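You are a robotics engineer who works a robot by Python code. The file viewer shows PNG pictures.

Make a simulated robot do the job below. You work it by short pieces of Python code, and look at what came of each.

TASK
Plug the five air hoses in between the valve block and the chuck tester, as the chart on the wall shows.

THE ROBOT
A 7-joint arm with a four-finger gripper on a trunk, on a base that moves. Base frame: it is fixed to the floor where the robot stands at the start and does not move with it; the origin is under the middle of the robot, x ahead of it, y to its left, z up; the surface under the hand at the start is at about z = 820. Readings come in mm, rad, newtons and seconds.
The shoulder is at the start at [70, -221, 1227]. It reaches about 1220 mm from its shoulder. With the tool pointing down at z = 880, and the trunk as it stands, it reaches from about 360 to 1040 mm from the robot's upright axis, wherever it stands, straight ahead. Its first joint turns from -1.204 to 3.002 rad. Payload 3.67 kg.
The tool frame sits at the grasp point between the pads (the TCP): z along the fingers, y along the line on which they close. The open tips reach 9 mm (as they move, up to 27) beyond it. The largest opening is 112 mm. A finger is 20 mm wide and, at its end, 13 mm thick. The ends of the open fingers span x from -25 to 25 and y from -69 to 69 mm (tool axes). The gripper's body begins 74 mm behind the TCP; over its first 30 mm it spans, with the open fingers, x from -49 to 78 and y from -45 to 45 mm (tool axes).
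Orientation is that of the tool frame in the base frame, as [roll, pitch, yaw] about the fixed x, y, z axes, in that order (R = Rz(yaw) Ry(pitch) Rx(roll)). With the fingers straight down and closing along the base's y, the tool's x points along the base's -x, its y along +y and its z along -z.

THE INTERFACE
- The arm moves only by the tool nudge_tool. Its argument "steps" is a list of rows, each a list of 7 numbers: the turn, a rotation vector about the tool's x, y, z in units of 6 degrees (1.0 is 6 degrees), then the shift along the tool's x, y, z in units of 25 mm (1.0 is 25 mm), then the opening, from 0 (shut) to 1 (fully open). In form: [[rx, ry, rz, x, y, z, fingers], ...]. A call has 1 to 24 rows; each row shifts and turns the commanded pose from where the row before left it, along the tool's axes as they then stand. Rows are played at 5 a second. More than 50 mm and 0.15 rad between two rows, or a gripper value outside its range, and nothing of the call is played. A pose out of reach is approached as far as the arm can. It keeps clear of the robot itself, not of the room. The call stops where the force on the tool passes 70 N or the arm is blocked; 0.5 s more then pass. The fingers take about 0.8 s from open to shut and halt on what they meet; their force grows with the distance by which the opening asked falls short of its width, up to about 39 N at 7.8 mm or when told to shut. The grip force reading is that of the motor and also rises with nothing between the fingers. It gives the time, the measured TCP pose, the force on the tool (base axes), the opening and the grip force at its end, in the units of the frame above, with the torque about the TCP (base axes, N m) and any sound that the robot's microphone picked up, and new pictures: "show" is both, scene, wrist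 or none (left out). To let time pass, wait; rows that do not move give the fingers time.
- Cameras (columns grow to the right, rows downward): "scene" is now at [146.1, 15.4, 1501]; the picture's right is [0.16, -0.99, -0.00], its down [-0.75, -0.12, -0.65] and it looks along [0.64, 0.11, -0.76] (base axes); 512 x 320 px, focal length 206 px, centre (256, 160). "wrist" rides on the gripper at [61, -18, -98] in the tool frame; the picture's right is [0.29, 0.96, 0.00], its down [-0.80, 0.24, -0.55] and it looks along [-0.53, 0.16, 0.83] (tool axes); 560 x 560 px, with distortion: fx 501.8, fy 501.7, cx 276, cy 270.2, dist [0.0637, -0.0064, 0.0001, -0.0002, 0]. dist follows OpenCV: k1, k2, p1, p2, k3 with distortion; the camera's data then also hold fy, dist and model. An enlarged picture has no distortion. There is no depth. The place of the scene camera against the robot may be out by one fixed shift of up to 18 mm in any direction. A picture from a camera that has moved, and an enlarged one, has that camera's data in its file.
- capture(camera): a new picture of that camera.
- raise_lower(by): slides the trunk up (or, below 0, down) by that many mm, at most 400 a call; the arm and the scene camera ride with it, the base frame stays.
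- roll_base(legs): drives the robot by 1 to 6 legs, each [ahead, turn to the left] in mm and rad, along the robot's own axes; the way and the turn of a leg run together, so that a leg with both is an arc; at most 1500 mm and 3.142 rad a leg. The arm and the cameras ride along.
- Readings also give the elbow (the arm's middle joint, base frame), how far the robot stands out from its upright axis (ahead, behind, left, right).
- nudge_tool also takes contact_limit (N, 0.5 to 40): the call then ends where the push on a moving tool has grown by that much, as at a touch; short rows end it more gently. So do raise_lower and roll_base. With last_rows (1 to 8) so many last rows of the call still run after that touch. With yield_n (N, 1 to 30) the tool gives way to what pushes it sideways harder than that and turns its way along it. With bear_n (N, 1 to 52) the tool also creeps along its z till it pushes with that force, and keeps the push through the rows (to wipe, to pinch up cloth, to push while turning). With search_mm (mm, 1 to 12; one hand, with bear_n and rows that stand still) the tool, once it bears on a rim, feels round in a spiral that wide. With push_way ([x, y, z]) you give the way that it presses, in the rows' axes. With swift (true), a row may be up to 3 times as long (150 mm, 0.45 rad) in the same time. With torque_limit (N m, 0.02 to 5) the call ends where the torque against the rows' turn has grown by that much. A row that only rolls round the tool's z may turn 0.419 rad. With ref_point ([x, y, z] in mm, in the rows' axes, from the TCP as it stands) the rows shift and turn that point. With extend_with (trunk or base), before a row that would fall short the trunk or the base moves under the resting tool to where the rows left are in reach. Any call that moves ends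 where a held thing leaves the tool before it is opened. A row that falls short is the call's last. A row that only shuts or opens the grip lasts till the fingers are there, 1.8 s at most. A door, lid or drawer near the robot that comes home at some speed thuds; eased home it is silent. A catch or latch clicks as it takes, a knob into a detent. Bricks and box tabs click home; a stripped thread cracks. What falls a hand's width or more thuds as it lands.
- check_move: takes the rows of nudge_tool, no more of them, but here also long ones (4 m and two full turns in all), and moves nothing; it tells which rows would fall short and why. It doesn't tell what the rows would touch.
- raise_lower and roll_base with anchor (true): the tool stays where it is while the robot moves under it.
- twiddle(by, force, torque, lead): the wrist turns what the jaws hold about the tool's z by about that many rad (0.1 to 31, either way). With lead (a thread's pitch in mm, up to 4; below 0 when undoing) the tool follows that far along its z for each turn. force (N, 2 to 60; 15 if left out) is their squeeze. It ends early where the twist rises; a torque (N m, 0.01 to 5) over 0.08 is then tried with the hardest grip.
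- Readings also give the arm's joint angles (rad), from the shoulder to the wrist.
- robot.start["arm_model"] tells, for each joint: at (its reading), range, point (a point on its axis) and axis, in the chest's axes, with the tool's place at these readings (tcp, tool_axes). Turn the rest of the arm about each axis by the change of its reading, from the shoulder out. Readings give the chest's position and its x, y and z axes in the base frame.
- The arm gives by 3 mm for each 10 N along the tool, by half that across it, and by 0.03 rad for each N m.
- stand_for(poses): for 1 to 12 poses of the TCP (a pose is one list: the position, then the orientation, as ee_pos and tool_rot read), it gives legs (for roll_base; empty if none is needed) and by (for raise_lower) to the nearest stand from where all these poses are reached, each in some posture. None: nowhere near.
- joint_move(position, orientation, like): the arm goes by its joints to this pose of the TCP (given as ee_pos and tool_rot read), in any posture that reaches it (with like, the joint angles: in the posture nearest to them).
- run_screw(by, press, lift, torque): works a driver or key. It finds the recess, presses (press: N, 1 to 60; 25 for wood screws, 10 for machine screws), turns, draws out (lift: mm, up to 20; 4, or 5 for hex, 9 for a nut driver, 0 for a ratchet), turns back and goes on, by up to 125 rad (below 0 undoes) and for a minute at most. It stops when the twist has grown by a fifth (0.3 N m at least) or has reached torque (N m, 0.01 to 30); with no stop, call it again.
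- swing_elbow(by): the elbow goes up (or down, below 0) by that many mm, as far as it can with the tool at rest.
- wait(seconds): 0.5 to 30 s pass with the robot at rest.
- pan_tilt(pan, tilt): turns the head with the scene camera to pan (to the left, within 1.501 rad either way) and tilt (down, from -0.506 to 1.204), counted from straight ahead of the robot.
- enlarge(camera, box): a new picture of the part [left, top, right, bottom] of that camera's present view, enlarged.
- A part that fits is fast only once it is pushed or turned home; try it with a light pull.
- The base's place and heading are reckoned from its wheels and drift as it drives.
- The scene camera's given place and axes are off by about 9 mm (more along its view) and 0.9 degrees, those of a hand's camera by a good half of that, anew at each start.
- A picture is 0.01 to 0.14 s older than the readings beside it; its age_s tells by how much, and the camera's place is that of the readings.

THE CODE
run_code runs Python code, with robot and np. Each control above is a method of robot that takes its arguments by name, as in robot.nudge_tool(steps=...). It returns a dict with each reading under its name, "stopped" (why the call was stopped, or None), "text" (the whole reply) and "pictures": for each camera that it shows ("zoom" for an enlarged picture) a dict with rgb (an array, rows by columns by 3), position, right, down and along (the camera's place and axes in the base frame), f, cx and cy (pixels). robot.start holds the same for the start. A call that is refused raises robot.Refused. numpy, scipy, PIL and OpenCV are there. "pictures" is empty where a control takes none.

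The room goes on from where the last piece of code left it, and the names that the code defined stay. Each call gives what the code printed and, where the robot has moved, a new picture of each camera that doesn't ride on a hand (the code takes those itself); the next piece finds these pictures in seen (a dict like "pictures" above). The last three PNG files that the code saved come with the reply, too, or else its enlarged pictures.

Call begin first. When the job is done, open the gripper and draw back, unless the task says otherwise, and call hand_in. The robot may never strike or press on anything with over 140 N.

Request:
begin()

```text
The code runs in /workdir/runs/start0.
t: 0.0
ee_pos: [623.3, -389.7, 1216.1]
tool_rot: [3.141, 0.001, 3.142]
force: [0.3, 0.4, -0.4]
ft_torque: [0.03, 0.0, 0.01]
grip_width: 112.0
grasp_force: 0.0
joint angles: [2.836, 0.0, -0.347, 1.97, 0.133, -0.888, -0.415]
elbow: [259.3, -236.5, 1710.6]
trunk travel left (down, up): [-675.0, 165.0]
robot x, y, heading: [-3.3, 2.4, 0.002]
stands out: [689.0, 280.0, 300.0, 468.0]
chest position: [0.9, -0.7, 1227.6]
chest axes: [[1.0, 0.0, -0.0001], [0.0, 1.0, 0.0003], [0.0001, -0.0003, 1.0]]
head pan, tilt: [0.164, 0.867]
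at 0 s; pictures: scene
```

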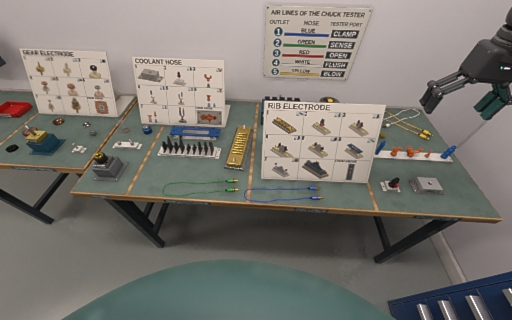

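```python
import numpy as np
from PIL import Image
print(robot.start.keys())
print(robot.start['arm_model'])
print(robot.start['pictures'].keys())
a=robot.enlarge(camera='scene',box=[250,0,390,90])
print(a['text'])
b=robot.enlarge(camera='scene',box=[150,80,350,215])
c=robot.enlarge(camera='scene',box=[330,70,512,210])
print(a['pictures']['zoom']['rgb'].shape)
```

```text
dict_keys(['stopped', 'text', 't', 'ee_pos', 'tool_rot', 'force', 'ft_torque', 'grip_width', 'grasp_force', 'joint angles', 'elbow', 'trunk travel left (down, up)', 'robot x, y, heading', 'stands out', 'chest position', 'chest axes', 'head pan, tilt', 'pictures', 'arm_model'])
{'at': [2.83703, -0.00017, -0.34715, 1.971, 0.13212, -0.88767, -0.41609], 'range': [[-1.15192, 2.96706], [-0.40143, 2.56563], [-2.56563, 2.56563], [0.03491, 2.51327], [-2.86234, 2.86234], [-2.00713, 2.00713], [-3.00197, 3.00197]], 'point': [[69.8, -135.8, 0.1], [69.8, -221.1, 0.2], [116.6, -221.0, 149.0], [258.5, -233.3, 486.0], [390.3, -286.3, 417.1], [621.9, -388.6, 211.1], [621.9, -388.6, 156.1]], 'axis': [[0.0, -1.0, 0.0003], [0.954, -0.0001, -0.2997], [0.2997, 0.0004, 0.954], [0.3245, 0.9403, -0.1024], [0.7095, -0.3136, -0.6311], [-0.4041, -0.9147, 0.0002], [0.0001, -0.0003, -1.0]], 'slides': [False, False, False, False, False, False, False], 'tcp': [622.0, -388.7, -10.4], 'tool_axes': [[-1.0, -0.0001, -0.0001], [-0.0001, 1.0, -0.0003], [0.0001, -0.0003, -1.0]]}
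dict_keys(['scene', 'wrist'])
3.56 times; it has an f, cx and cy of its own
(320, 512, 3)
at 0 s; pictures: 002_zoom.png, 003_zoom.png, 004_zoom.png
```

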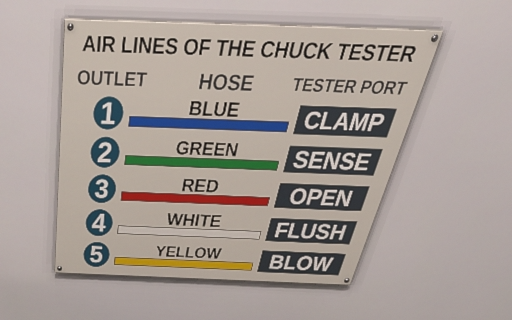

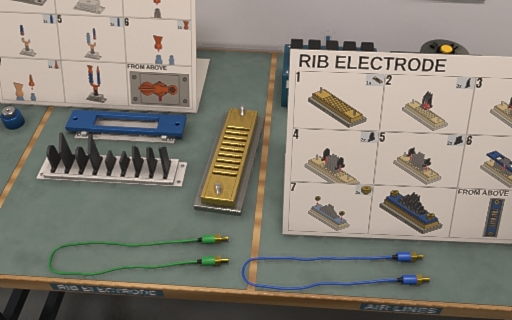

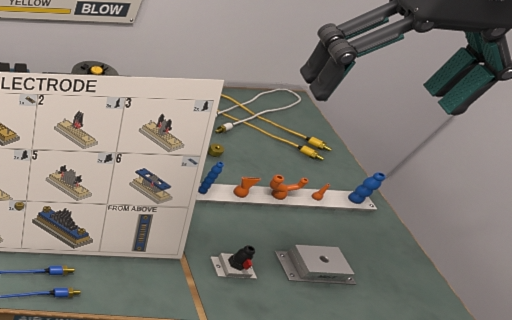

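```python
from scipy.spatial.transform import Rotation as Rot
import cv2
def save(p,name,scale=1):
    im=Image.fromarray(p['rgb'] if isinstance(p,dict) else p)
    if scale!=1: im=im.resize((int(im.width*scale),int(im.height*scale)),Image.LANCZOS)
    im.save(name)
print({k:v for k,v in robot.start['pictures']['wrist'].items() if k!='rgb'})
print({k:v for k,v in robot.start['pictures']['scene'].items() if k!='rgb'})
save(robot.start['pictures']['wrist'],'w0.png')
r=robot.raise_lower(by=160)
print(r['text'])
c=robot.enlarge(camera='scene',box=[230,80,460,225])
save(c['pictures']['zoom'],'z.png',2)
```

```text
{'position': array([ 562.3, -406.3, 1313.9]), 'right': array([-2.890e-01,  9.574e-01,  3.000e-04]), 'down': array([0.7969, 0.2403, 0.5543]), 'along': array([ 0.5306,  0.1605, -0.8323]), 'f': 501.8, 'cx': 276.0, 'cy': 270.2, 'fy': 501.7, 'dist': array([ 0.0637, -0.0064,  0.0001, -0.0002,  0.    ]), 'model': 'radial', 'age_s': 0.033}
{'position': array([ 146.1,   15.4, 1501. ]), 'right': array([ 1.639e-01, -9.865e-01, -4.000e-04]), 'down': array([-0.7521, -0.1247, -0.6472]), 'along': array([ 0.6384,  0.1064, -0.7624]), 'f': 206.5, 'cx': 256.0, 'cy': 160.0, 'age_s': 0.029}
t: 2.5
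ee_pos: [622.6, -390.5, 1375.8]
tool_rot: [3.139, -0.001, 3.142]
force: [0.2, 0.0, -0.2]
ft_torque: [0.02, -0.01, -0.01]
grip_width: 112.0
grasp_force: 0.0
joint angles: [2.836, 0.0, -0.347, 1.972, 0.133, -0.887, -0.417]
elbow: [258.4, -233.2, 1874.9]
trunk travel left (down, up): [-835.0, 5.0]
robot x, y, heading: [-3.3, 2.4, 0.002]
stands out: [689.0, 280.0, 300.0, 468.0]
chest position: [0.4, -1.4, 1387.0]
chest axes: [[1.0, 0.0, -0.0003], [0.0, 1.0, 0.0005], [0.0003, -0.0005, 1.0]]
head pan, tilt: [0.164, 0.867]
at 3 s; pictures: scene, w0.png, z.png
```

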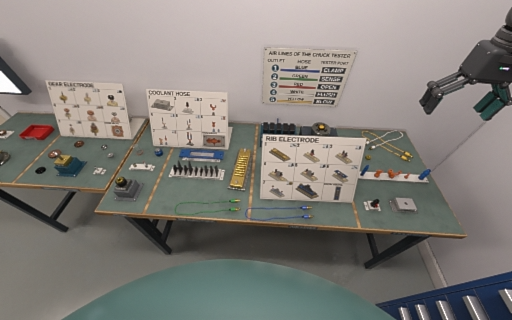

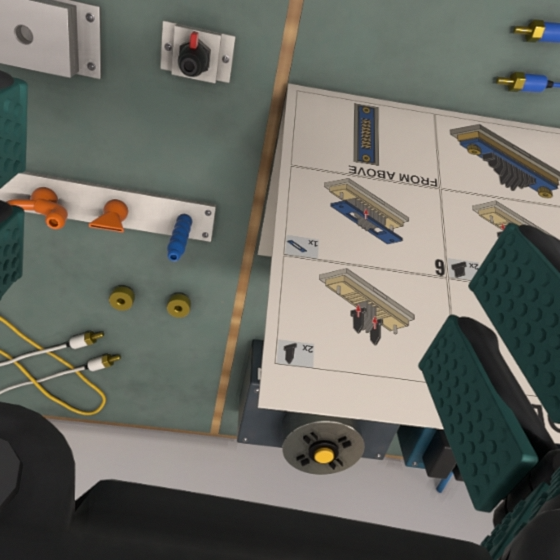

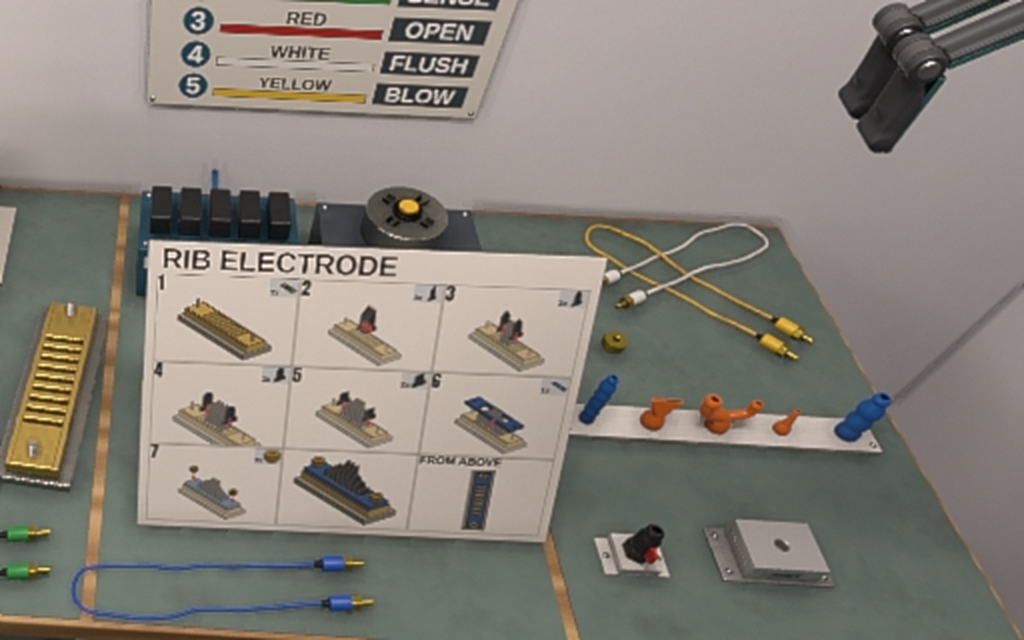

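```python
def ray(p,u,v):
    f=p['f'];fy=p.get('fy',f)
    if 'dist' in p and p['dist'] is not None:
        K=np.array([[f,0,p['cx']],[0,fy,p['cy']],[0,0,1.]])
        x,y=cv2.undistortPoints(np.array([[[u,v]]],float),K,np.array(p['dist'],float)).ravel()
    else:
        x=(u-p['cx'])/f;y=(v-p['cy'])/fy
    d=np.array(p['along'])+x*np.array(p['right'])+y*np.array(p['down'])
    return np.array(p['position'],float),d/np.linalg.norm(d)
def onz(p,u,v,z=820):
    o,d=ray(p,u,v);return o+d*(z-o[2])/d[2]
def proj(p,X):
    X=np.array(X,float)-p['position']
    x=X@p['right'];y=X@p['down'];z=X@p['along']
    x/=z;y/=z
    if 'dist' in p and p['dist'] is not None:
        k=p['dist'];r2=x*x+y*y;s=1+k[0]*r2+k[1]*r2*r2
        x,y=x*s+2*k[2]*x*y+k[3]*(r2+2*x*x),y*s+k[2]*(r2+2*y*y)+2*k[3]*x*y
    return np.array([p['cx']+p['f']*x,p['cy']+p.get('fy',p['f'])*y])
def tri(obs):
    A=np.zeros((3,3));b=np.zeros(3);rs=[]
    for p,u,v in obs:
        o,d=ray(p,u,v);M=np.eye(3)-np.outer(d,d);A+=M;b+=M@o;rs.append((o,M))
    X=np.linalg.solve(A,b)
    return X,[round(float(np.linalg.norm(M@(X-o))),2) for o,M in rs]
np.set_printoptions(precision=3,suppress=True,linewidth=160)
z=c['pictures']['zoom']
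for n,(u,v) in dict(cardBL=(138,524),cardBR=(545,541),blue1=(340,563),blue2=(345,603),blueloop=(75,595),y1=(790,330),y2=(778,347),w2=(632,298),tabBR=(780,228),vb=(138,293)).items():
    print(n,onz(z,u/2,v/2))
w0=robot.start['pictures']['wrist']
print('cardBR',onz(w0,289,84))
print('cardTR',tri([(w0,259,408),(z,607/2,258/2)]))
print('cardBR',tri([(w0,289,84),(z,545/2,541/2)]))
print('knob',tri([(w0,323,455),(z,408/2,207/2)]))
print('rear foot',onz(w0,259,255))
s=seen['scene']
for n,(u,v) in dict(frontL=(95,212),frontR=(467,236),backR=(405,130)).items(): print(n,onz(s,u,v))
```

```text
cardBL [622.994  74.892 820.   ]
cardBR [ 671.99  -341.638  820.   ]
blue1 [ 612.278 -133.6    820.   ]
blue2 [ 569.465 -138.843  820.   ]
blueloop [534.33  124.329 820.   ]
y1 [1023.274 -679.507  820.   ]
y2 [ 991.376 -656.633  820.   ]
w2 [1048.581 -497.515  820.   ]
tabBR [1220.312 -723.232  820.   ]
vb [954.377 125.421 820.   ]
cardBR [ 671.862 -360.221  820.   ]
cardTR (array([ 838.055, -335.63 , 1064.916]), [1.01, 1.01])
cardBR (array([ 681.723, -354.529,  796.253]), [5.61, 5.61])
knob (array([1060.886, -194.722,  918.417]), [0.21, 0.21])
rear foot [ 862.588 -336.039  820.   ]
frontL [438.329 782.907 820.   ]
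frontR [ 590.779 -780.964  820.   ]
backR [1235.386 -723.528  820.   ]
at 3 s; pictures: none, as the robot has not moved
```

```python
ST={'r':r,'g':1.0}
def upd(r):
    if 'ee_pos' in r: ST['r']=r
    return r
def pose():
    r=ST['r'];return np.array(r['ee_pos'],float),Rot.from_euler('xyz',r['tool_rot']).as_matrix()
def Rdown(yawdeg):
    return Rot.from_euler('xyz',[np.pi,0,np.radians(yawdeg)]).as_matrix()
def rows_to(p0,R0,p1,R1,g,step=40,astep=0.12):
    rv=Rot.from_matrix(R0.T@R1).as_rotvec()
    n=max(1,int(np.ceil(np.linalg.norm(p1-p0)/step)),int(np.ceil(np.linalg.norm(rv)/astep)))
    rows=[];R=R0.copy()
    for i in range(n):
        d=R.T@((p1-p0)/n)
        rows.append([*(np.degrees(rv/n)/6),*(d/25),g])
        R=R@Rot.from_rotvec(rv/n).as_matrix()
    return [[float(x) for x in r] for r in rows]
def brief(r):
    print('t',r['t'],'pos',np.array(r['ee_pos']),'rot',np.array(r['tool_rot']),'F',np.array(r['force']),'w',r['grip_width'],'gf',r['grasp_force'],'stop',r['stopped'])
def goto(p=None,R=None,g=None,step=40,astep=0.12,quiet=False,**kw):
    p0,R0=pose()
    p=p0 if p is None else np.array(p,float)
    R=R0 if R is None else R
    if g is not None: ST['g']=g
    rows=rows_to(p0,R0,p,R,ST['g'],step,astep)
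    while rows:
        r=upd(robot.nudge_tool(steps=rows[:24],**kw));rows=rows[24:]
        if r['stopped']: break
    if not quiet: brief(r)
    return r
def chk(p,R):
    p0,R0=pose()
    r=robot.check_move(steps=rows_to(p0,R0,np.array(p,float),R,ST['g'],200,0.5))
    print(r['text'])
def cap(cam='wrist'):
    return robot.capture(camera=cam)['pictures'][cam]
chk([900,-390,1300],Rdown(-90))
chk([900,-250,1300],Rdown(180))
chk([900,-100,1300],Rdown(180))
```

```text
every row is in reach
every row is in reach
every row is in reach
at 3 s; pictures: scene
```

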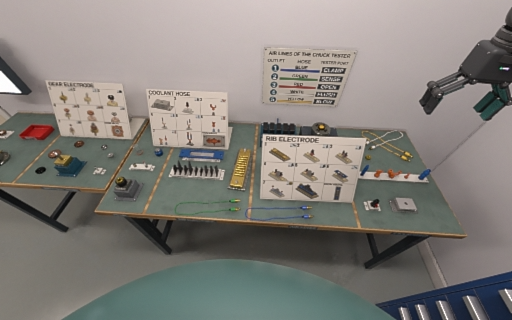

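```python
r=goto([920,-390,1250],Rdown(-90))
print(r['text'])
w1=cap();save(w1,'w.png',1.6)
```

```text
t 5.9 pos [ 916.  -391.5 1251.5] rot [ 3.139  0.003 -1.572] F [-0.3 -0.3  0.5] w 112.0 gf 0.0 stop None
t: 5.9
ee_pos: [916.0, -391.5, 1251.5]
tool_rot: [3.139, 0.003, -1.572]
force: [-0.3, -0.3, 0.5]
ft_torque: [-0.01, 0.01, 0.02]
grip_width: 112.0
grasp_force: 0.0
joint angles: [2.248, 0.314, 0.126, 1.192, -0.335, -1.079, -1.574]
elbow: [479.8, -376.6, 1670.8]
joints allow a turn about the tool's z of: [5.236, -1.745]
trunk travel left (down, up): [-835.0, 5.0]
robot x, y, heading: [-3.3, 2.4, 0.002]
stands out: [995.0, 280.0, 300.0, 479.0]
chest position: [-0.2, 0.7, 1386.8]
chest axes: [[1.0, -0.0001, 0.0004], [0.0001, 1.0, 0.0002], [-0.0004, -0.0002, 1.0]]
head pan, tilt: [0.164, 0.867]
at 6 s; pictures: scene, w.png
```

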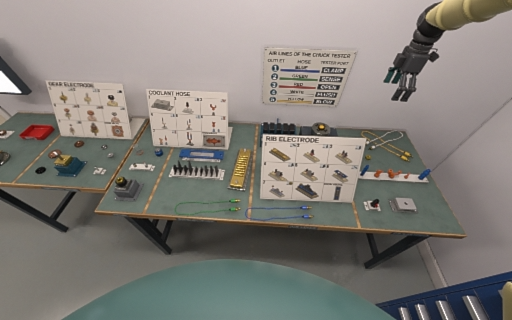

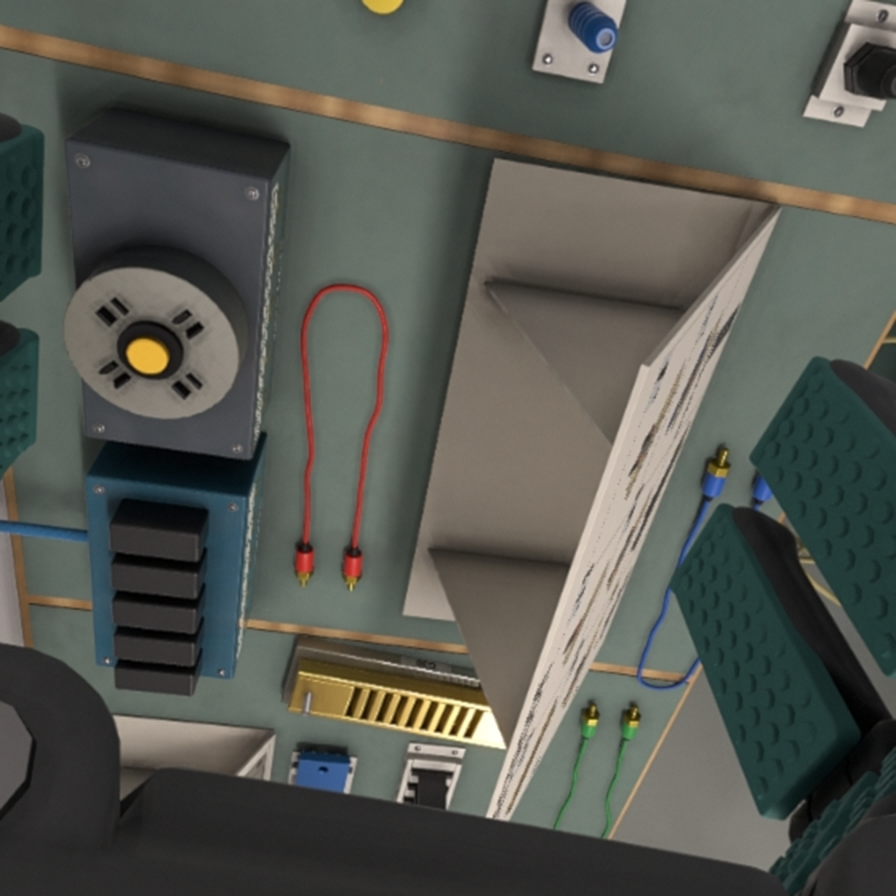

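```python
s=1.6
for n,(u,v) in dict(baseRR=(495,159),baseRL=(404,613),baseFR=(780,208),testFR=(291,145),vbFR=(267,434),red1=(304,558),red2=(352,562),redloop=(345,287),g1=(589,728),g2=(629,728)).items():
    print(n,onz(w1,u/s,v/s))
print('cardTR',tri([(w0,259,408),(w1,643/s,366/s)]))
print('cardBR',tri([(w0,289,84),(w1,780/s,208/s)]))
print('knob',tri([(w0,323,455),(w1,148/s,356/s)]))
print('rear',tri([(w0,259,255),(w1,495/s,159/s)]))
print('blue',tri([(w0,495,81),(w1,724/s,448/s)]))
r=goto([900,-100,1200],Rdown(180))
w2=cap();save(w2,'w.png',1.6)
```

```text
baseRR [ 861.604 -325.545  820.   ]
baseRL [809.559  89.142 820.   ]
baseFR [ 671.367 -347.92   820.   ]
testFR [ 988.066 -296.362  820.   ]
vbFR [965.592 -73.069 820.   ]
red1 [911.823  48.063 820.   ]
red2 [870.321  40.823 820.   ]
redloop [ 934.389 -212.404  820.   ]
g1 [581.928 195.449 820.   ]
g2 [542.636 183.184 820.   ]
cardTR (array([ 821.334, -336.666, 1083.032]), [3.77, 3.77])
cardBR (array([ 672.264, -354.506,  822.737]), [6.01, 6.01])
knob (array([1029.701, -203.721,  946.696]), [5.37, 5.37])
rear (array([ 861.643, -331.544,  823.667]), [5.02, 5.02])
blue (array([ 616.323, -171.478,  821.916]), [5.86, 5.86])
t 9.2 pos [ 899.5  -98.9 1195.1] rot [-3.131  0.003 -3.142] F [ 0.2 -0.5 -0.6] w 112.0 gf 0.0 stop None
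at 9 s; pictures: scene, w.png
```

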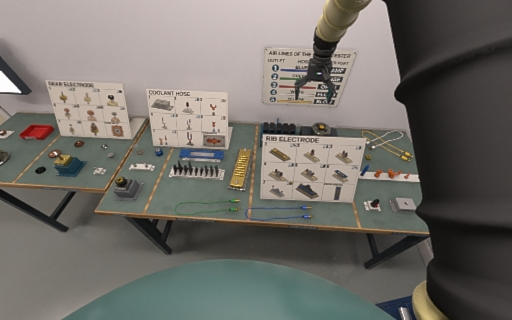

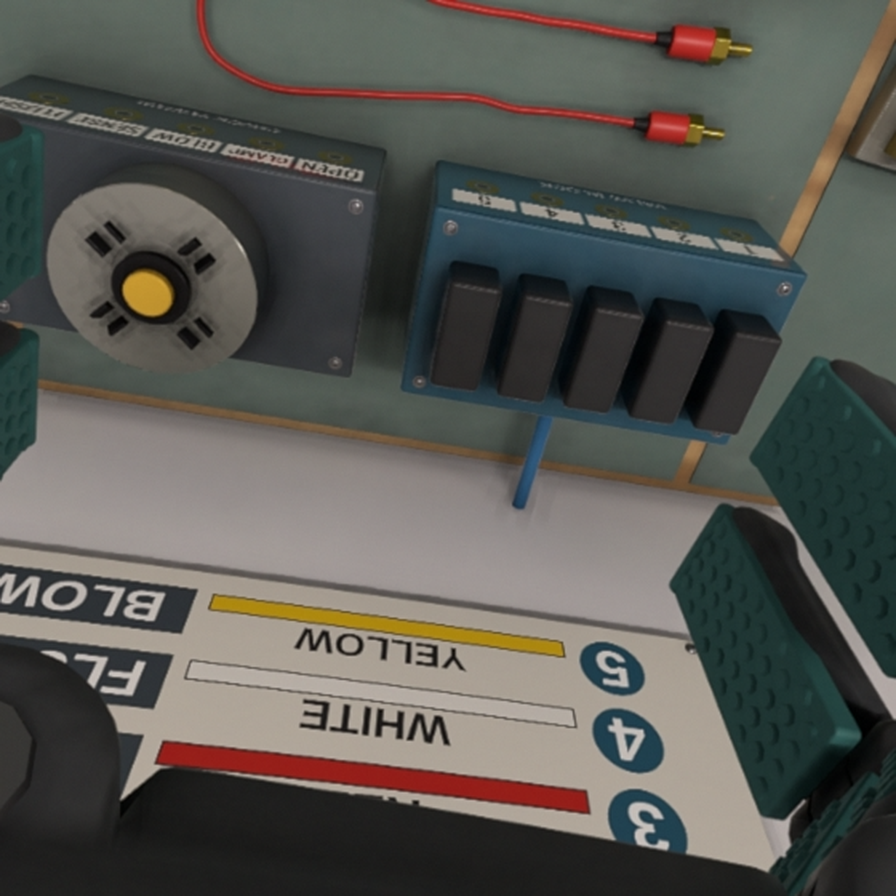

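```python
def zoom(box,name=None,cam='wrist',s=1.6):
    p=robot.enlarge(camera=cam,box=[float(b) for b in box])['pictures']['zoom']
    if name: save(p,name,s)
    return p
za=zoom([0,0,260,260],'a.png');zb=zoom([260,0,520,260],'b.png');zc=zoom([385,0,485,100],'c.png')
```

```text
at 9 s; pictures: a.png, b.png, c.png
```

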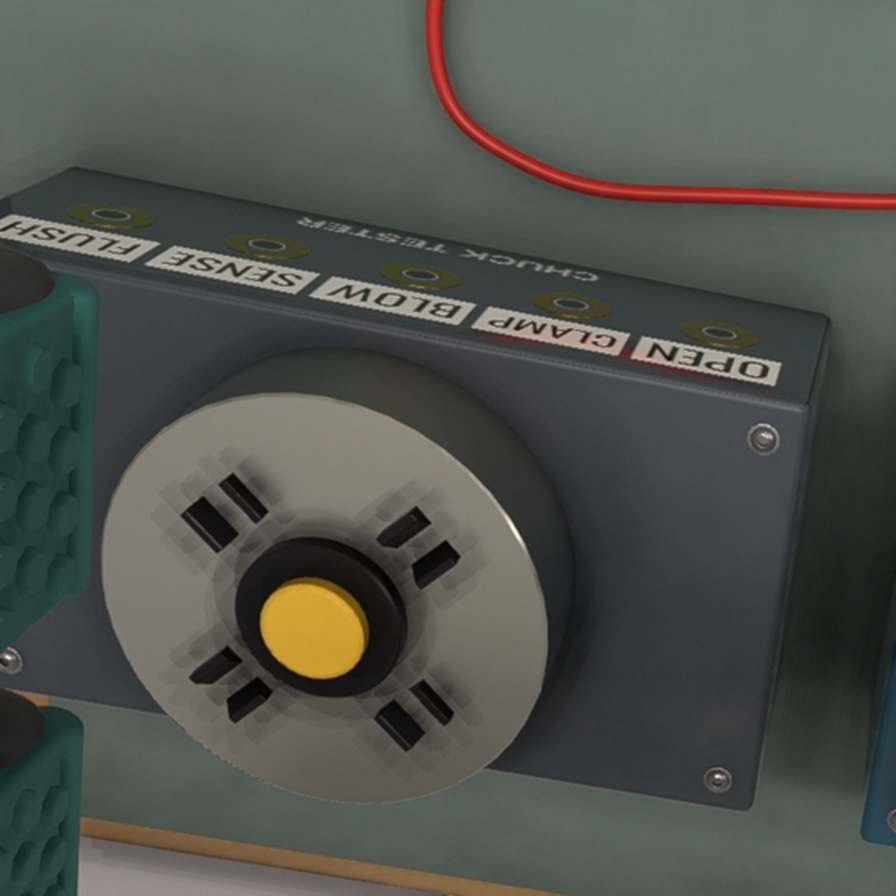

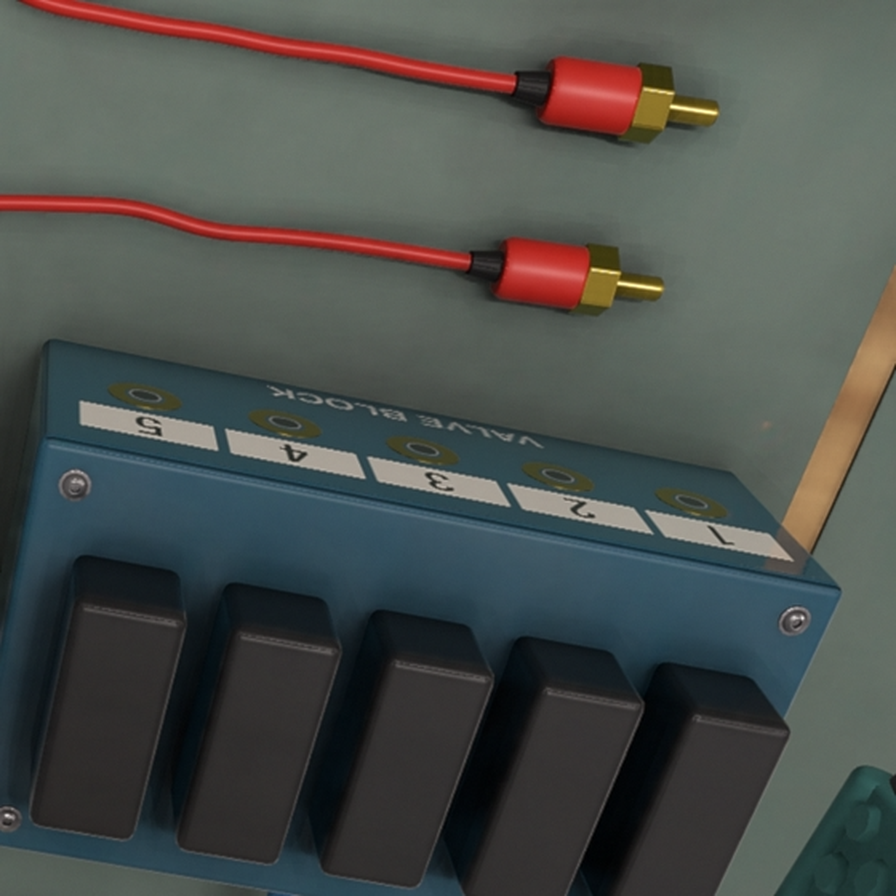

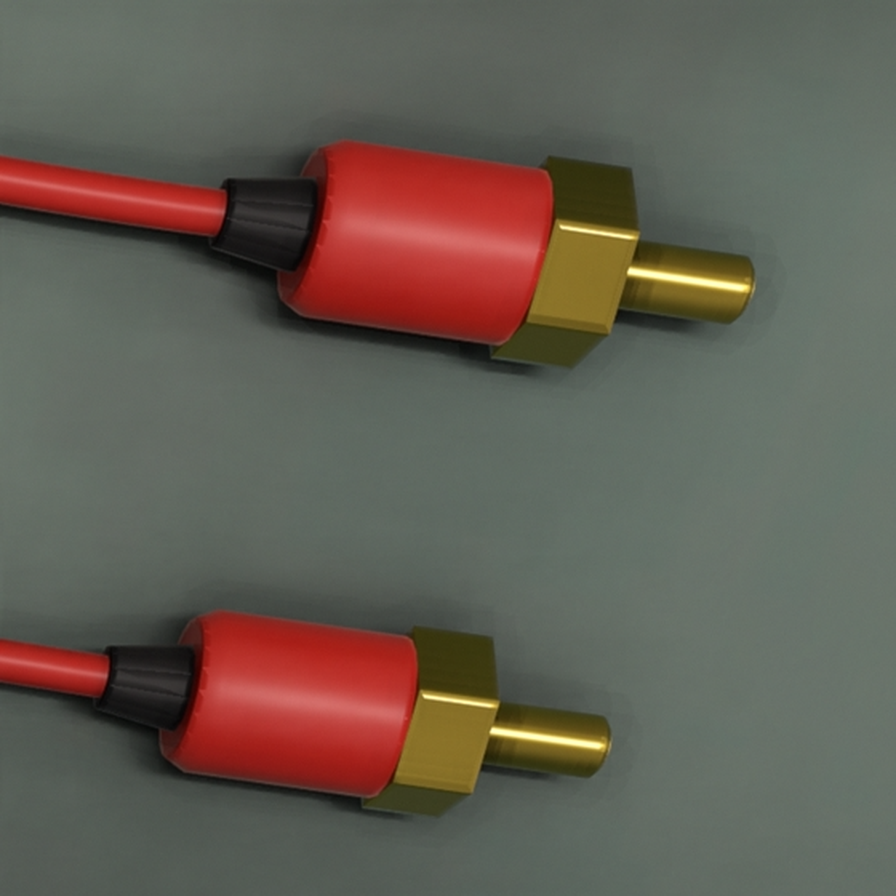

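```python
goto([620,-200,1250],Rdown(180),g=0.17)
robot.wait(seconds=0.5)
w=cap();save(w,'w.png',1.6)
r=robot.pan_tilt(pan=-0.4,tilt=0.5)
z=zoom([180,70,340,230],'a.png','scene',2)
r=robot.pan_tilt(pan=-0.7,tilt=1.2);upd(r);print(r['text'])
```

```text
t 11.7 pos [ 624.9 -205.5 1251.9] rot [ 3.139 -0.001 -3.141] F [0.2 0.2 1. ] w 18.9 gf 0.0 stop None
t: 15.1
ee_pos: [624.7, -205.6, 1252.1]
tool_rot: [3.139, -0.001, -3.141]
force: [0.8, -0.7, -0.2]
ft_torque: [0.01, 0.03, 0.01]
grip_width: 18.9
grasp_force: 0.1
joint angles: [2.712, -0.12, -0.047, 2.101, 0.229, -0.627, -0.178]
elbow: [316.9, -164.0, 1839.2]
trunk travel left (down, up): [-835.0, 5.0]
robot x, y, heading: [-3.3, 2.4, 0.002]
stands out: [687.0, 280.0, 300.0, 300.0]
chest position: [0.3, -0.4, 1387.3]
chest axes: [[1.0, 0.0, -0.0002], [0.0, 1.0, 0.0002], [0.0002, -0.0002, 1.0]]
head pan, tilt: [-0.7, 1.199]
at 15 s; pictures: scene, w.png, a.png
```

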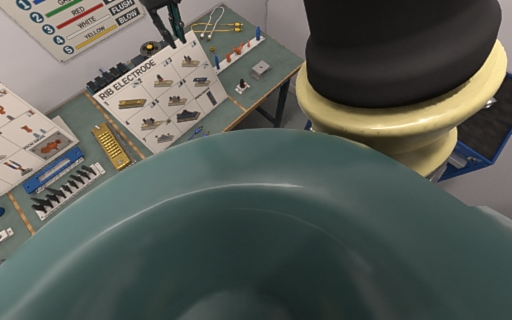

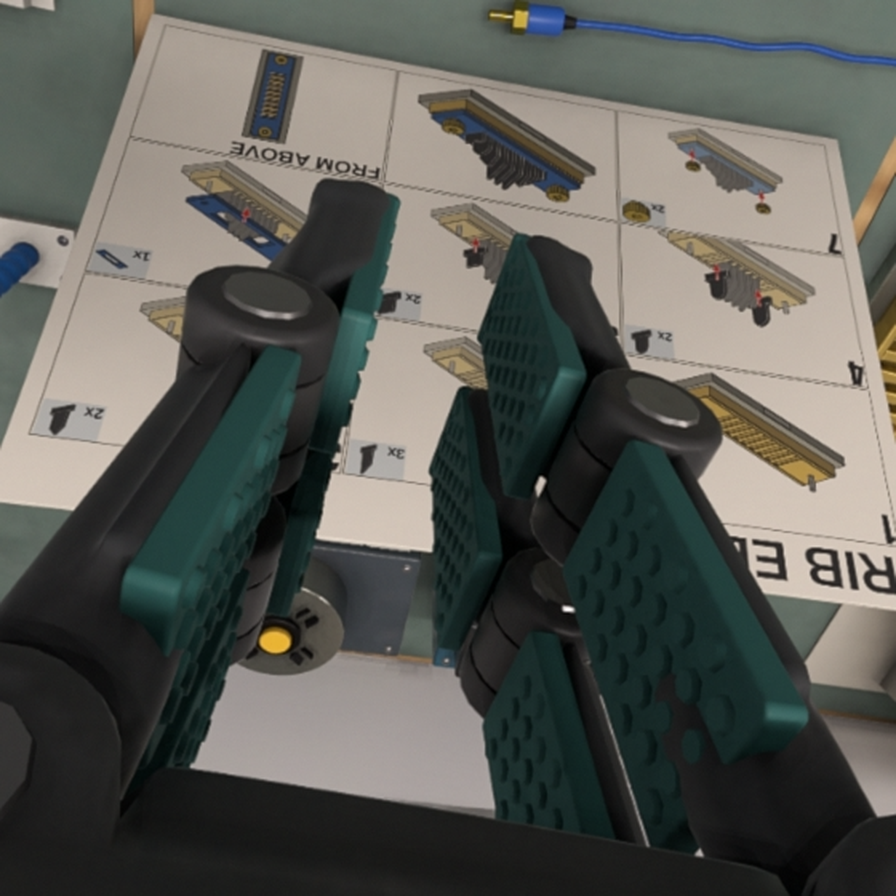

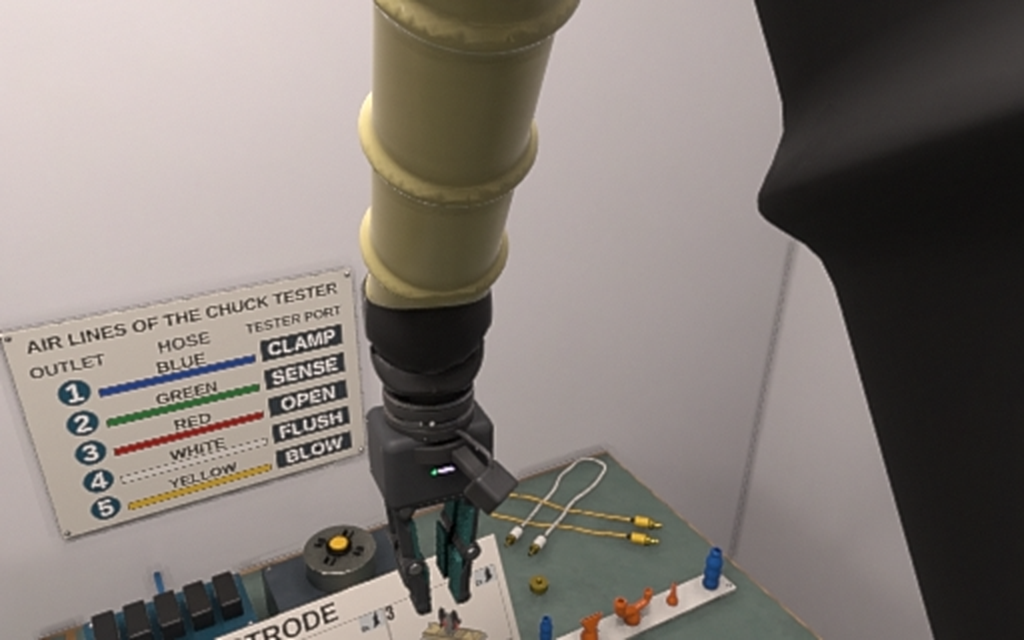

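```python
s0=robot.start['pictures']['scene']
r=robot.pan_tilt(pan=0.164,tilt=0.867);upd(r)
s1=r['pictures']['scene']
print(tri([(s0,390,301),(s1,378,305)]))
goto([520,-300,1250],Rdown(90),g=1.0)
w=cap();save(w,'w.png',1.6)
```

```text
(array([ 413.763, -711.989,   88.668]), [3.85, 3.85])
t 20.6 pos [ 518.3 -295.  1250.5] rot [ 3.139 -0.004  1.572] F [-0.4 -0.4 -0.3] w 112.1 gf 0.0 stop None
at 21 s; pictures: scene, w.png
```

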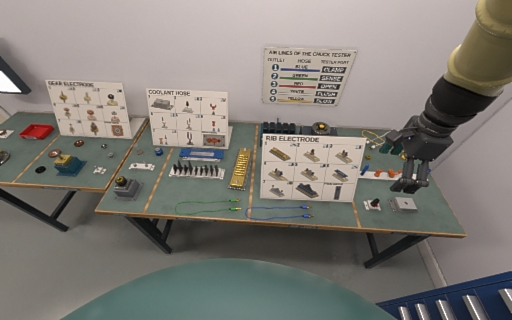

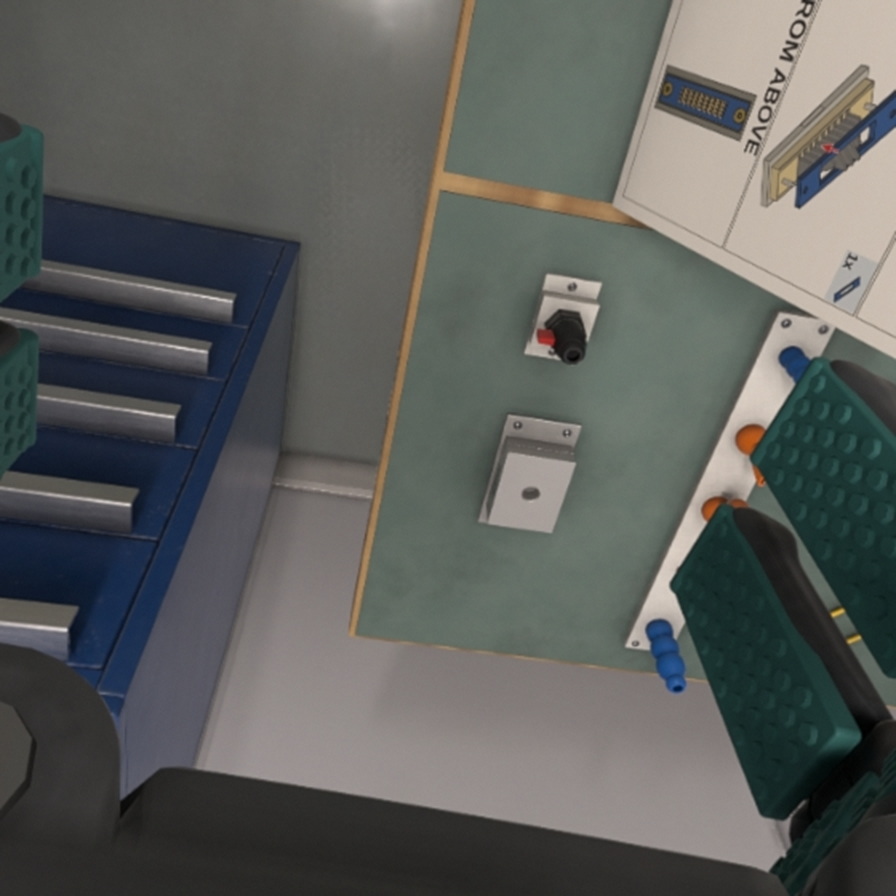

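```python
r=upd(robot.roll_base(legs=[[130,0]]));print(r['text'])
for P in ([930,0,880],[950,-270,880],[560,180,850],[1020,-680,850],[1040,-480,850]):
    chk(P,Rdown(185.6))
```

```text
t: 22.5
ee_pos: [651.1, -293.8, 1251.4]
tool_rot: [3.139, -0.004, 1.572]
force: [-0.4, 0.4, -0.6]
ft_torque: [-0.04, -0.02, 0.02]
grip_width: 112.1
grasp_force: 0.1
joint angles: [2.777, -0.246, -0.325, 2.335, 0.621, -0.611, 0.812]
elbow: [414.8, -105.3, 1845.1]
trunk travel left (down, up): [-835.0, 5.0]
robot x, y, heading: [135.5, 0.4, -0.002]
stands out: [595.0, 280.0, 300.0, 365.0]
chest position: [133.0, 0.6, 1387.0]
chest axes: [[1.0, 0.0, 0.0009], [0.0, 1.0, 0.0002], [-0.0009, -0.0002, 1.0]]
head pan, tilt: [0.164, 0.869]
every row is in reach
every row is in reach
every row is in reach
every row is in reach
every row is in reach
at 23 s; pictures: scene
```

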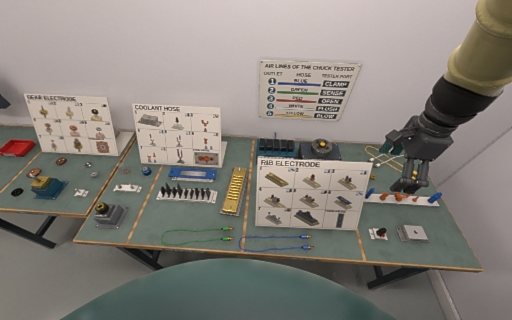

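```python
def shot():
    robot.wait(seconds=0.5)
    r=robot.capture(camera='wrist')
    p=r['pictures']['wrist']
    rr=upd(robot.wait(seconds=0.5))
    p['ee']=np.array(rr['ee_pos'],float);p['R']=Rot.from_euler('xyz',rr['tool_rot']).as_matrix()
    return p
def Rt(yaw,tilt=0,roll=0):
    # tilt>0: fingers lean toward tool -x (forward when yaw=180)
    return Rdown(yaw)@Rot.from_euler('y',-np.radians(tilt)).as_matrix()@Rot.from_euler('x',np.radians(roll)).as_matrix()
V=[]
for P,R in [([880,-20,1200],Rt(100,-10)),([900,80,1200],Rt(90,-5)),([880,-60,1190],Rt(140,-15)),([850,-100,1190],Rt(185,-15)),([850,30,1190],Rt(185,-15)),([870,-220,1190],Rt(185,-15)),([760,-100,1260],Rt(185,0)),([900,-200,1200],Rt(230,-15)),([930,-300,1200],Rt(270,-5)),([930,-120,1250],Rt(270,-25))]:
    goto(P,R,quiet=True);V.append(shot())
    print(V[-1]['ee'],V[-1]['R'].T@(V[-1]['position']-V[-1]['ee']),V[-1]['R'].T@V[-1]['along'])
def sheet(ps,name,cols=4,s=0.7):
    ims=[cv2.resize(p['rgb'] if isinstance(p,dict) else p,None,fx=s,fy=s,interpolation=cv2.INTER_AREA if s<1 else cv2.INTER_CUBIC) for p in ps]
    while len(ims)%cols: ims.append(np.zeros_like(ims[0]))
    Image.fromarray(np.vstack([np.hstack(ims[i:i+cols]) for i in range(0,len(ims),cols)])).save(name)
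sheet(V,'a.png')
```

```text
[ 881.8  -24.7 1200.7] [ 59.977 -19.682 -97.009] [-0.53   0.159  0.833]
[ 898.1   80.4 1195.4] [ 62.564 -18.1   -97.407] [-0.532  0.16   0.832]
[ 879.3  -56.6 1192.9] [ 59.179 -16.87  -96.709] [-0.531  0.159  0.832]
[ 852.2 -100.5 1190.7] [ 60.233 -17.024 -96.916] [-0.53   0.161  0.833]
[ 850.    33.2 1190.2] [ 61.036 -19.6   -96.03 ] [-0.53   0.158  0.833]
[ 867.6 -224.  1191.6] [ 60.78  -16.634 -97.374] [-0.531  0.159  0.832]
[ 761.6 -100.4 1260.9] [ 61.779 -16.861 -96.981] [-0.533  0.16   0.831]
[ 896.6 -200.9 1198.6] [ 60.297 -18.38  -97.201] [-0.531  0.159  0.833]
[ 931.8 -296.5 1200. ] [ 59.632 -19.86  -96.168] [-0.53   0.16   0.833]
[ 931.6 -121.8 1251. ] [ 59.114 -17.916 -97.573] [-0.53   0.159  0.833]
at 55 s; pictures: scene, a.png
```

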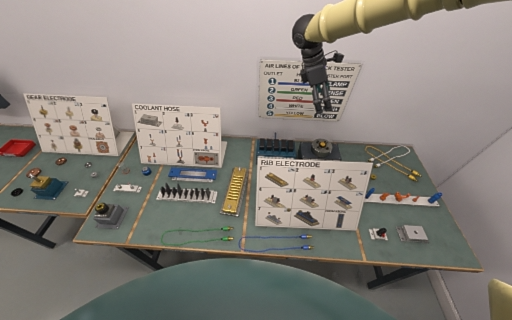

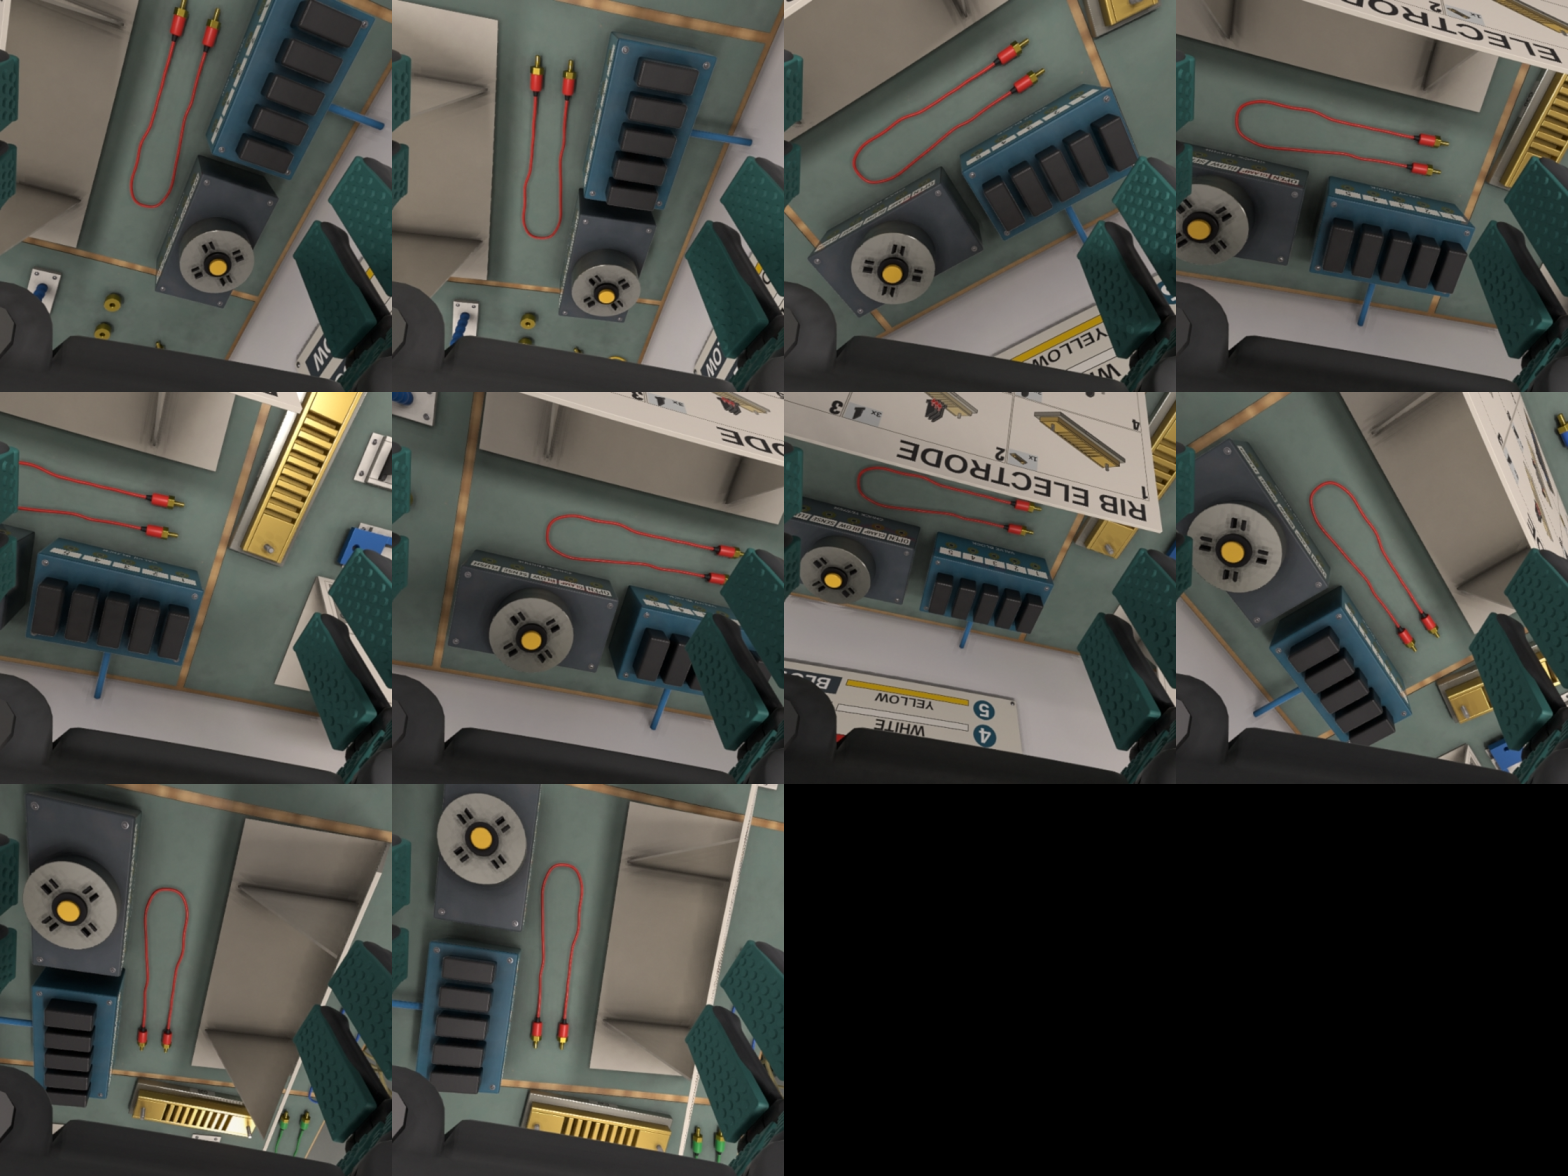

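```python
from scipy.optimize import least_squares
gm=np.full((560,560),255,np.uint8)
cv2.fillPoly(gm,[np.array([[0,65],[35,72],[35,300],[0,310]]),np.array([[0,395],[60,405],[85,470],[560,530],[560,560],[0,560]]),np.array([[560,215],[505,215],[462,285],[440,310],[410,365],[470,520],[560,560]])],0)
sift=cv2.SIFT_create(contrastThreshold=0.015)
def feats(p):
    g=cv2.cvtColor(p['rgb'],cv2.COLOR_RGB2GRAY)
    k,d=sift.detectAndCompute(g,gm)
    return np.array([x.pt for x in k])-0.25,d
def build_tracks(V,tol=6):
    F=[feats(p) for p in V]
    par={}
    def find(a):
        while par.setdefault(a,a)!=a: a=par[a]
        return a
    bf=cv2.BFMatcher()
    for i in range(len(V)):
        for j in range(i+1,len(V)):
            for m,n in bf.knnMatch(F[i][1],F[j][1],k=2):
                if m.distance<0.75*n.distance:
                    a=F[i][0][m.queryIdx];b=F[j][0][m.trainIdx]
                    X,e=tri([(V[i],*a),(V[j],*b)])
                    if e[0]<tol and 790<X[2]<1120 and 600<X[0]<1250:
                        par[find((i,tuple(a)))]=find((j,tuple(b)))
    T={}
    for a in list(par): T.setdefault(find(a),[]).append(a)
    return [t for t in T.values() if len(t)>=3 and len({a[0] for a in t})==len(t)]
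TR=build_tracks(V);print(len(TR),np.bincount([len(t) for t in TR]))
def camR(p): return np.array([p['right'],p['down'],p['along']],float).T
def orth(M):
    u,_,v=np.linalg.svd(M);return u@v
Kw=np.array([[501.8,0,276],[0,501.7,270.2],[0,0,1]]);Dw=np.array([0.0637,-0.0064,0.0001,-0.0002,0])
Rc0=orth(np.mean([p['R'].T@camR(p) for p in V],0));tc0=np.mean([p['R'].T@(p['position']-p['ee']) for p in V],0)
print(Rc0,tc0)
def BA(V,TR,mode='cam',sp=1.0,sr=0.002,off=0.5):
    vi=np.array([a[0] for t in TR for a in t]);pi=np.array([k for k,t in enumerate(TR) for a in t])
    uv=np.array([a[1] for t in TR for a in t])+off
    xy=cv2.undistortPoints(uv.reshape(-1,1,2),Kw,Dw).reshape(-1,2)
    if mode=='cam': R0=np.array([orth(camR(p)) for p in V]);P0=np.array([p['position'] for p in V])
    else: R0=np.array([p['R']@Rc0 for p in V]);P0=np.array([p['ee']+p['R']@tc0 for p in V])
    X0=np.array([tri([(V[a[0]],*a[1]) for a in t])[0] for t in TR]);n=len(V)
    def unpack(x):
        h=x[:6];d=x[6:6+6*n].reshape(n,6);X=x[6+6*n:].reshape(-1,3)
        R=R0@Rot.from_rotvec(h[:3]/1000).as_matrix()@Rot.from_rotvec(d[:,:3]/1000).as_matrix()
        P=P0+R0@h[3:]+d[:,3:]
        return h,d,X,R,P
    def res(x):
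        h,d,X,R,P=unpack(x)
        c=np.einsum('nji,nj->ni',R[vi],X[pi]-P[vi])
        e=(c[:,:2]/c[:,2:]-xy)*502/0.4
        m=np.linalg.norm(e,axis=1,keepdims=True)+1e-9
        e=e*np.sqrt(2*np.log1p(m*m/2))/m
        return np.r_[e.ravel(),(d[:,:3]/1000/sr).ravel(),(d[:,3:]/sp).ravel(),h[:3]/15,h[3:]/8]
    from scipy.sparse import lil_matrix
    x0=np.r_[np.zeros(6+6*n),X0.ravel()];S=lil_matrix((len(res(x0)),len(x0)),dtype=int)
    for k in range(len(vi)):
        S[2*k:2*k+2,:6]=1;S[2*k:2*k+2,6+6*vi[k]:12+6*vi[k]]=1;S[2*k:2*k+2,6+6*n+3*pi[k]:9+6*n+3*pi[k]]=1
    S[2*len(vi):,:6+6*n]=1
    from scipy.optimize._numdiff import approx_derivative,group_columns
    S=S.tocsr();gr=group_columns(S);x=x0.copy();lam=1e-3;f=res(x)
    for it in range(60):
        J=approx_derivative(res,x,method='2-point',abs_step=1e-4,sparsity=(S,gr));H=(J.T@J).toarray();g=J.T@f
        while lam<1e4:
            dx=-np.linalg.solve(H+lam*np.eye(len(x)),g);f2=res(x+dx)
            if f2@f2<f@f: break
            lam*=5
        else: break
        done=f@f-f2@f2<0.02
        x=x+dx;f=f2;lam/=5
        if done: break
    h,d,X,R,P=unpack(x)
    print(mode,'cost',f@f,'n',len(vi),'h',h,'sd',np.sqrt(np.diag(np.linalg.inv(H+1e-9*np.eye(len(x))))[:6]),'d rms',d.std(0))
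    return h,d,X,R,P
import time;t=time.time()
o1=BA(V,TR,'cam');o2=BA(V,TR,'ee');print(time.time()-t)
print(o1[1]);print(o2[1])
```

```text
124 [ 0  0  0 74 25 12  5  4  1  2  1]
[[ 0.288 -0.797 -0.531]
 [ 0.958  0.24   0.159]
 [ 0.    -0.554  0.832]] [ 60.459 -18.093 -96.937]
cam cost 1423.977274251801 n 476 h [-2.433 10.226  1.195  2.354 -2.671 -4.925] sd [1.571 1.85  4.06  0.874 1.395 3.834] d rms [0.749 0.691 0.973 0.305 0.526 0.342]
ee cost 1363.7552289677035 n 476 h [-2.107  9.101  3.09   2.772 -1.506 -8.297] sd [1.567 1.829 4.06  0.866 1.392 3.83 ] d rms [0.899 0.605 0.794 0.454 0.541 0.356]
5.803459882736206
[[ 0.269 -0.546  0.874  0.477  1.004 -0.164]
 [ 0.173 -0.255  0.493 -0.418 -0.232 -0.034]
 [ 0.478  0.451  1.201 -0.202 -0.59   0.592]
 [-0.27  -1.001 -0.207 -0.013 -0.798  0.451]
 [-1.385  0.452 -0.415  0.107  0.444 -0.017]
 [ 0.453 -0.846  1.523  0.131  0.398 -0.28 ]
 [-0.021 -0.158 -1.276  0.428 -0.241 -0.166]
 [-0.197  0.293 -1.452 -0.167  0.275 -0.625]
 [-0.984  1.431  0.13  -0.469 -0.433 -0.049]
 [ 1.44   0.36  -0.85   0.168  0.208  0.3  ]]
[[ 1.258 -1.041  1.236 -0.587 -0.04  -0.339]
 [-0.571 -0.064 -0.016 -0.078  0.638  0.618]
 [-1.175  0.832 -0.49   1.093 -0.821 -0.05 ]
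 [-0.285  0.643  1.249 -0.304  0.152  0.47 ]
 [ 0.658 -0.84   0.425 -0.216 -0.611 -0.457]
 [ 1.077 -0.384 -1.286 -0.082  0.899  0.186]
 [-1.267  0.452 -0.812  0.433  0.349  0.218]
 [-0.633 -0.26   0.38  -0.404 -0.498 -0.259]
 [-0.139  0.374 -0.044  0.098 -0.38  -0.434]
 [ 1.04   0.449 -0.588  0.087  0.348  0.056]]
at 55 s; pictures: none, as the robot has not moved
```

```python
def prep(p):
    # average the two noisy readings of the pose
    if 'raw' not in p:
        Rc=orth(camR(p)+p['R']@Rc0);Pc=(np.array(p['position'])+p['ee']+p['R']@tc0)/2
        p['raw']=(Rc,Pc)
    return p
def setcam(p,R,P):
    p['right'],p['down'],p['along']=R.T.copy();p['position']=np.array(P,float);return p
for p in V: prep(p);setcam(p,*p['raw'])
o3=BA(V,TR,'cam',sp=0.7,sr=0.0012)
H=o3[0].copy()
def fix(p):
    prep(p);R,P=p['raw']
    return setcam(p,R@Rot.from_rotvec(H[:3]/1000).as_matrix(),P+R@H[3:])
for p,R,P in zip(V,o3[3],o3[4]): setcam(p,R,P)
save(V[1],'a.png',2);save(V[8],'b.png',2);save(V[3],'c.png',2)
```

```text
cam cost 1392.7388657550778 n 476 h [-1.76   9.78   0.222  2.599 -1.969 -6.527] sd [1.313 1.45  3.126 0.694 1.081 2.857] d rms [0.464 0.326 0.409 0.246 0.283 0.217]
at 55 s; pictures: a.png, b.png, c.png
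```

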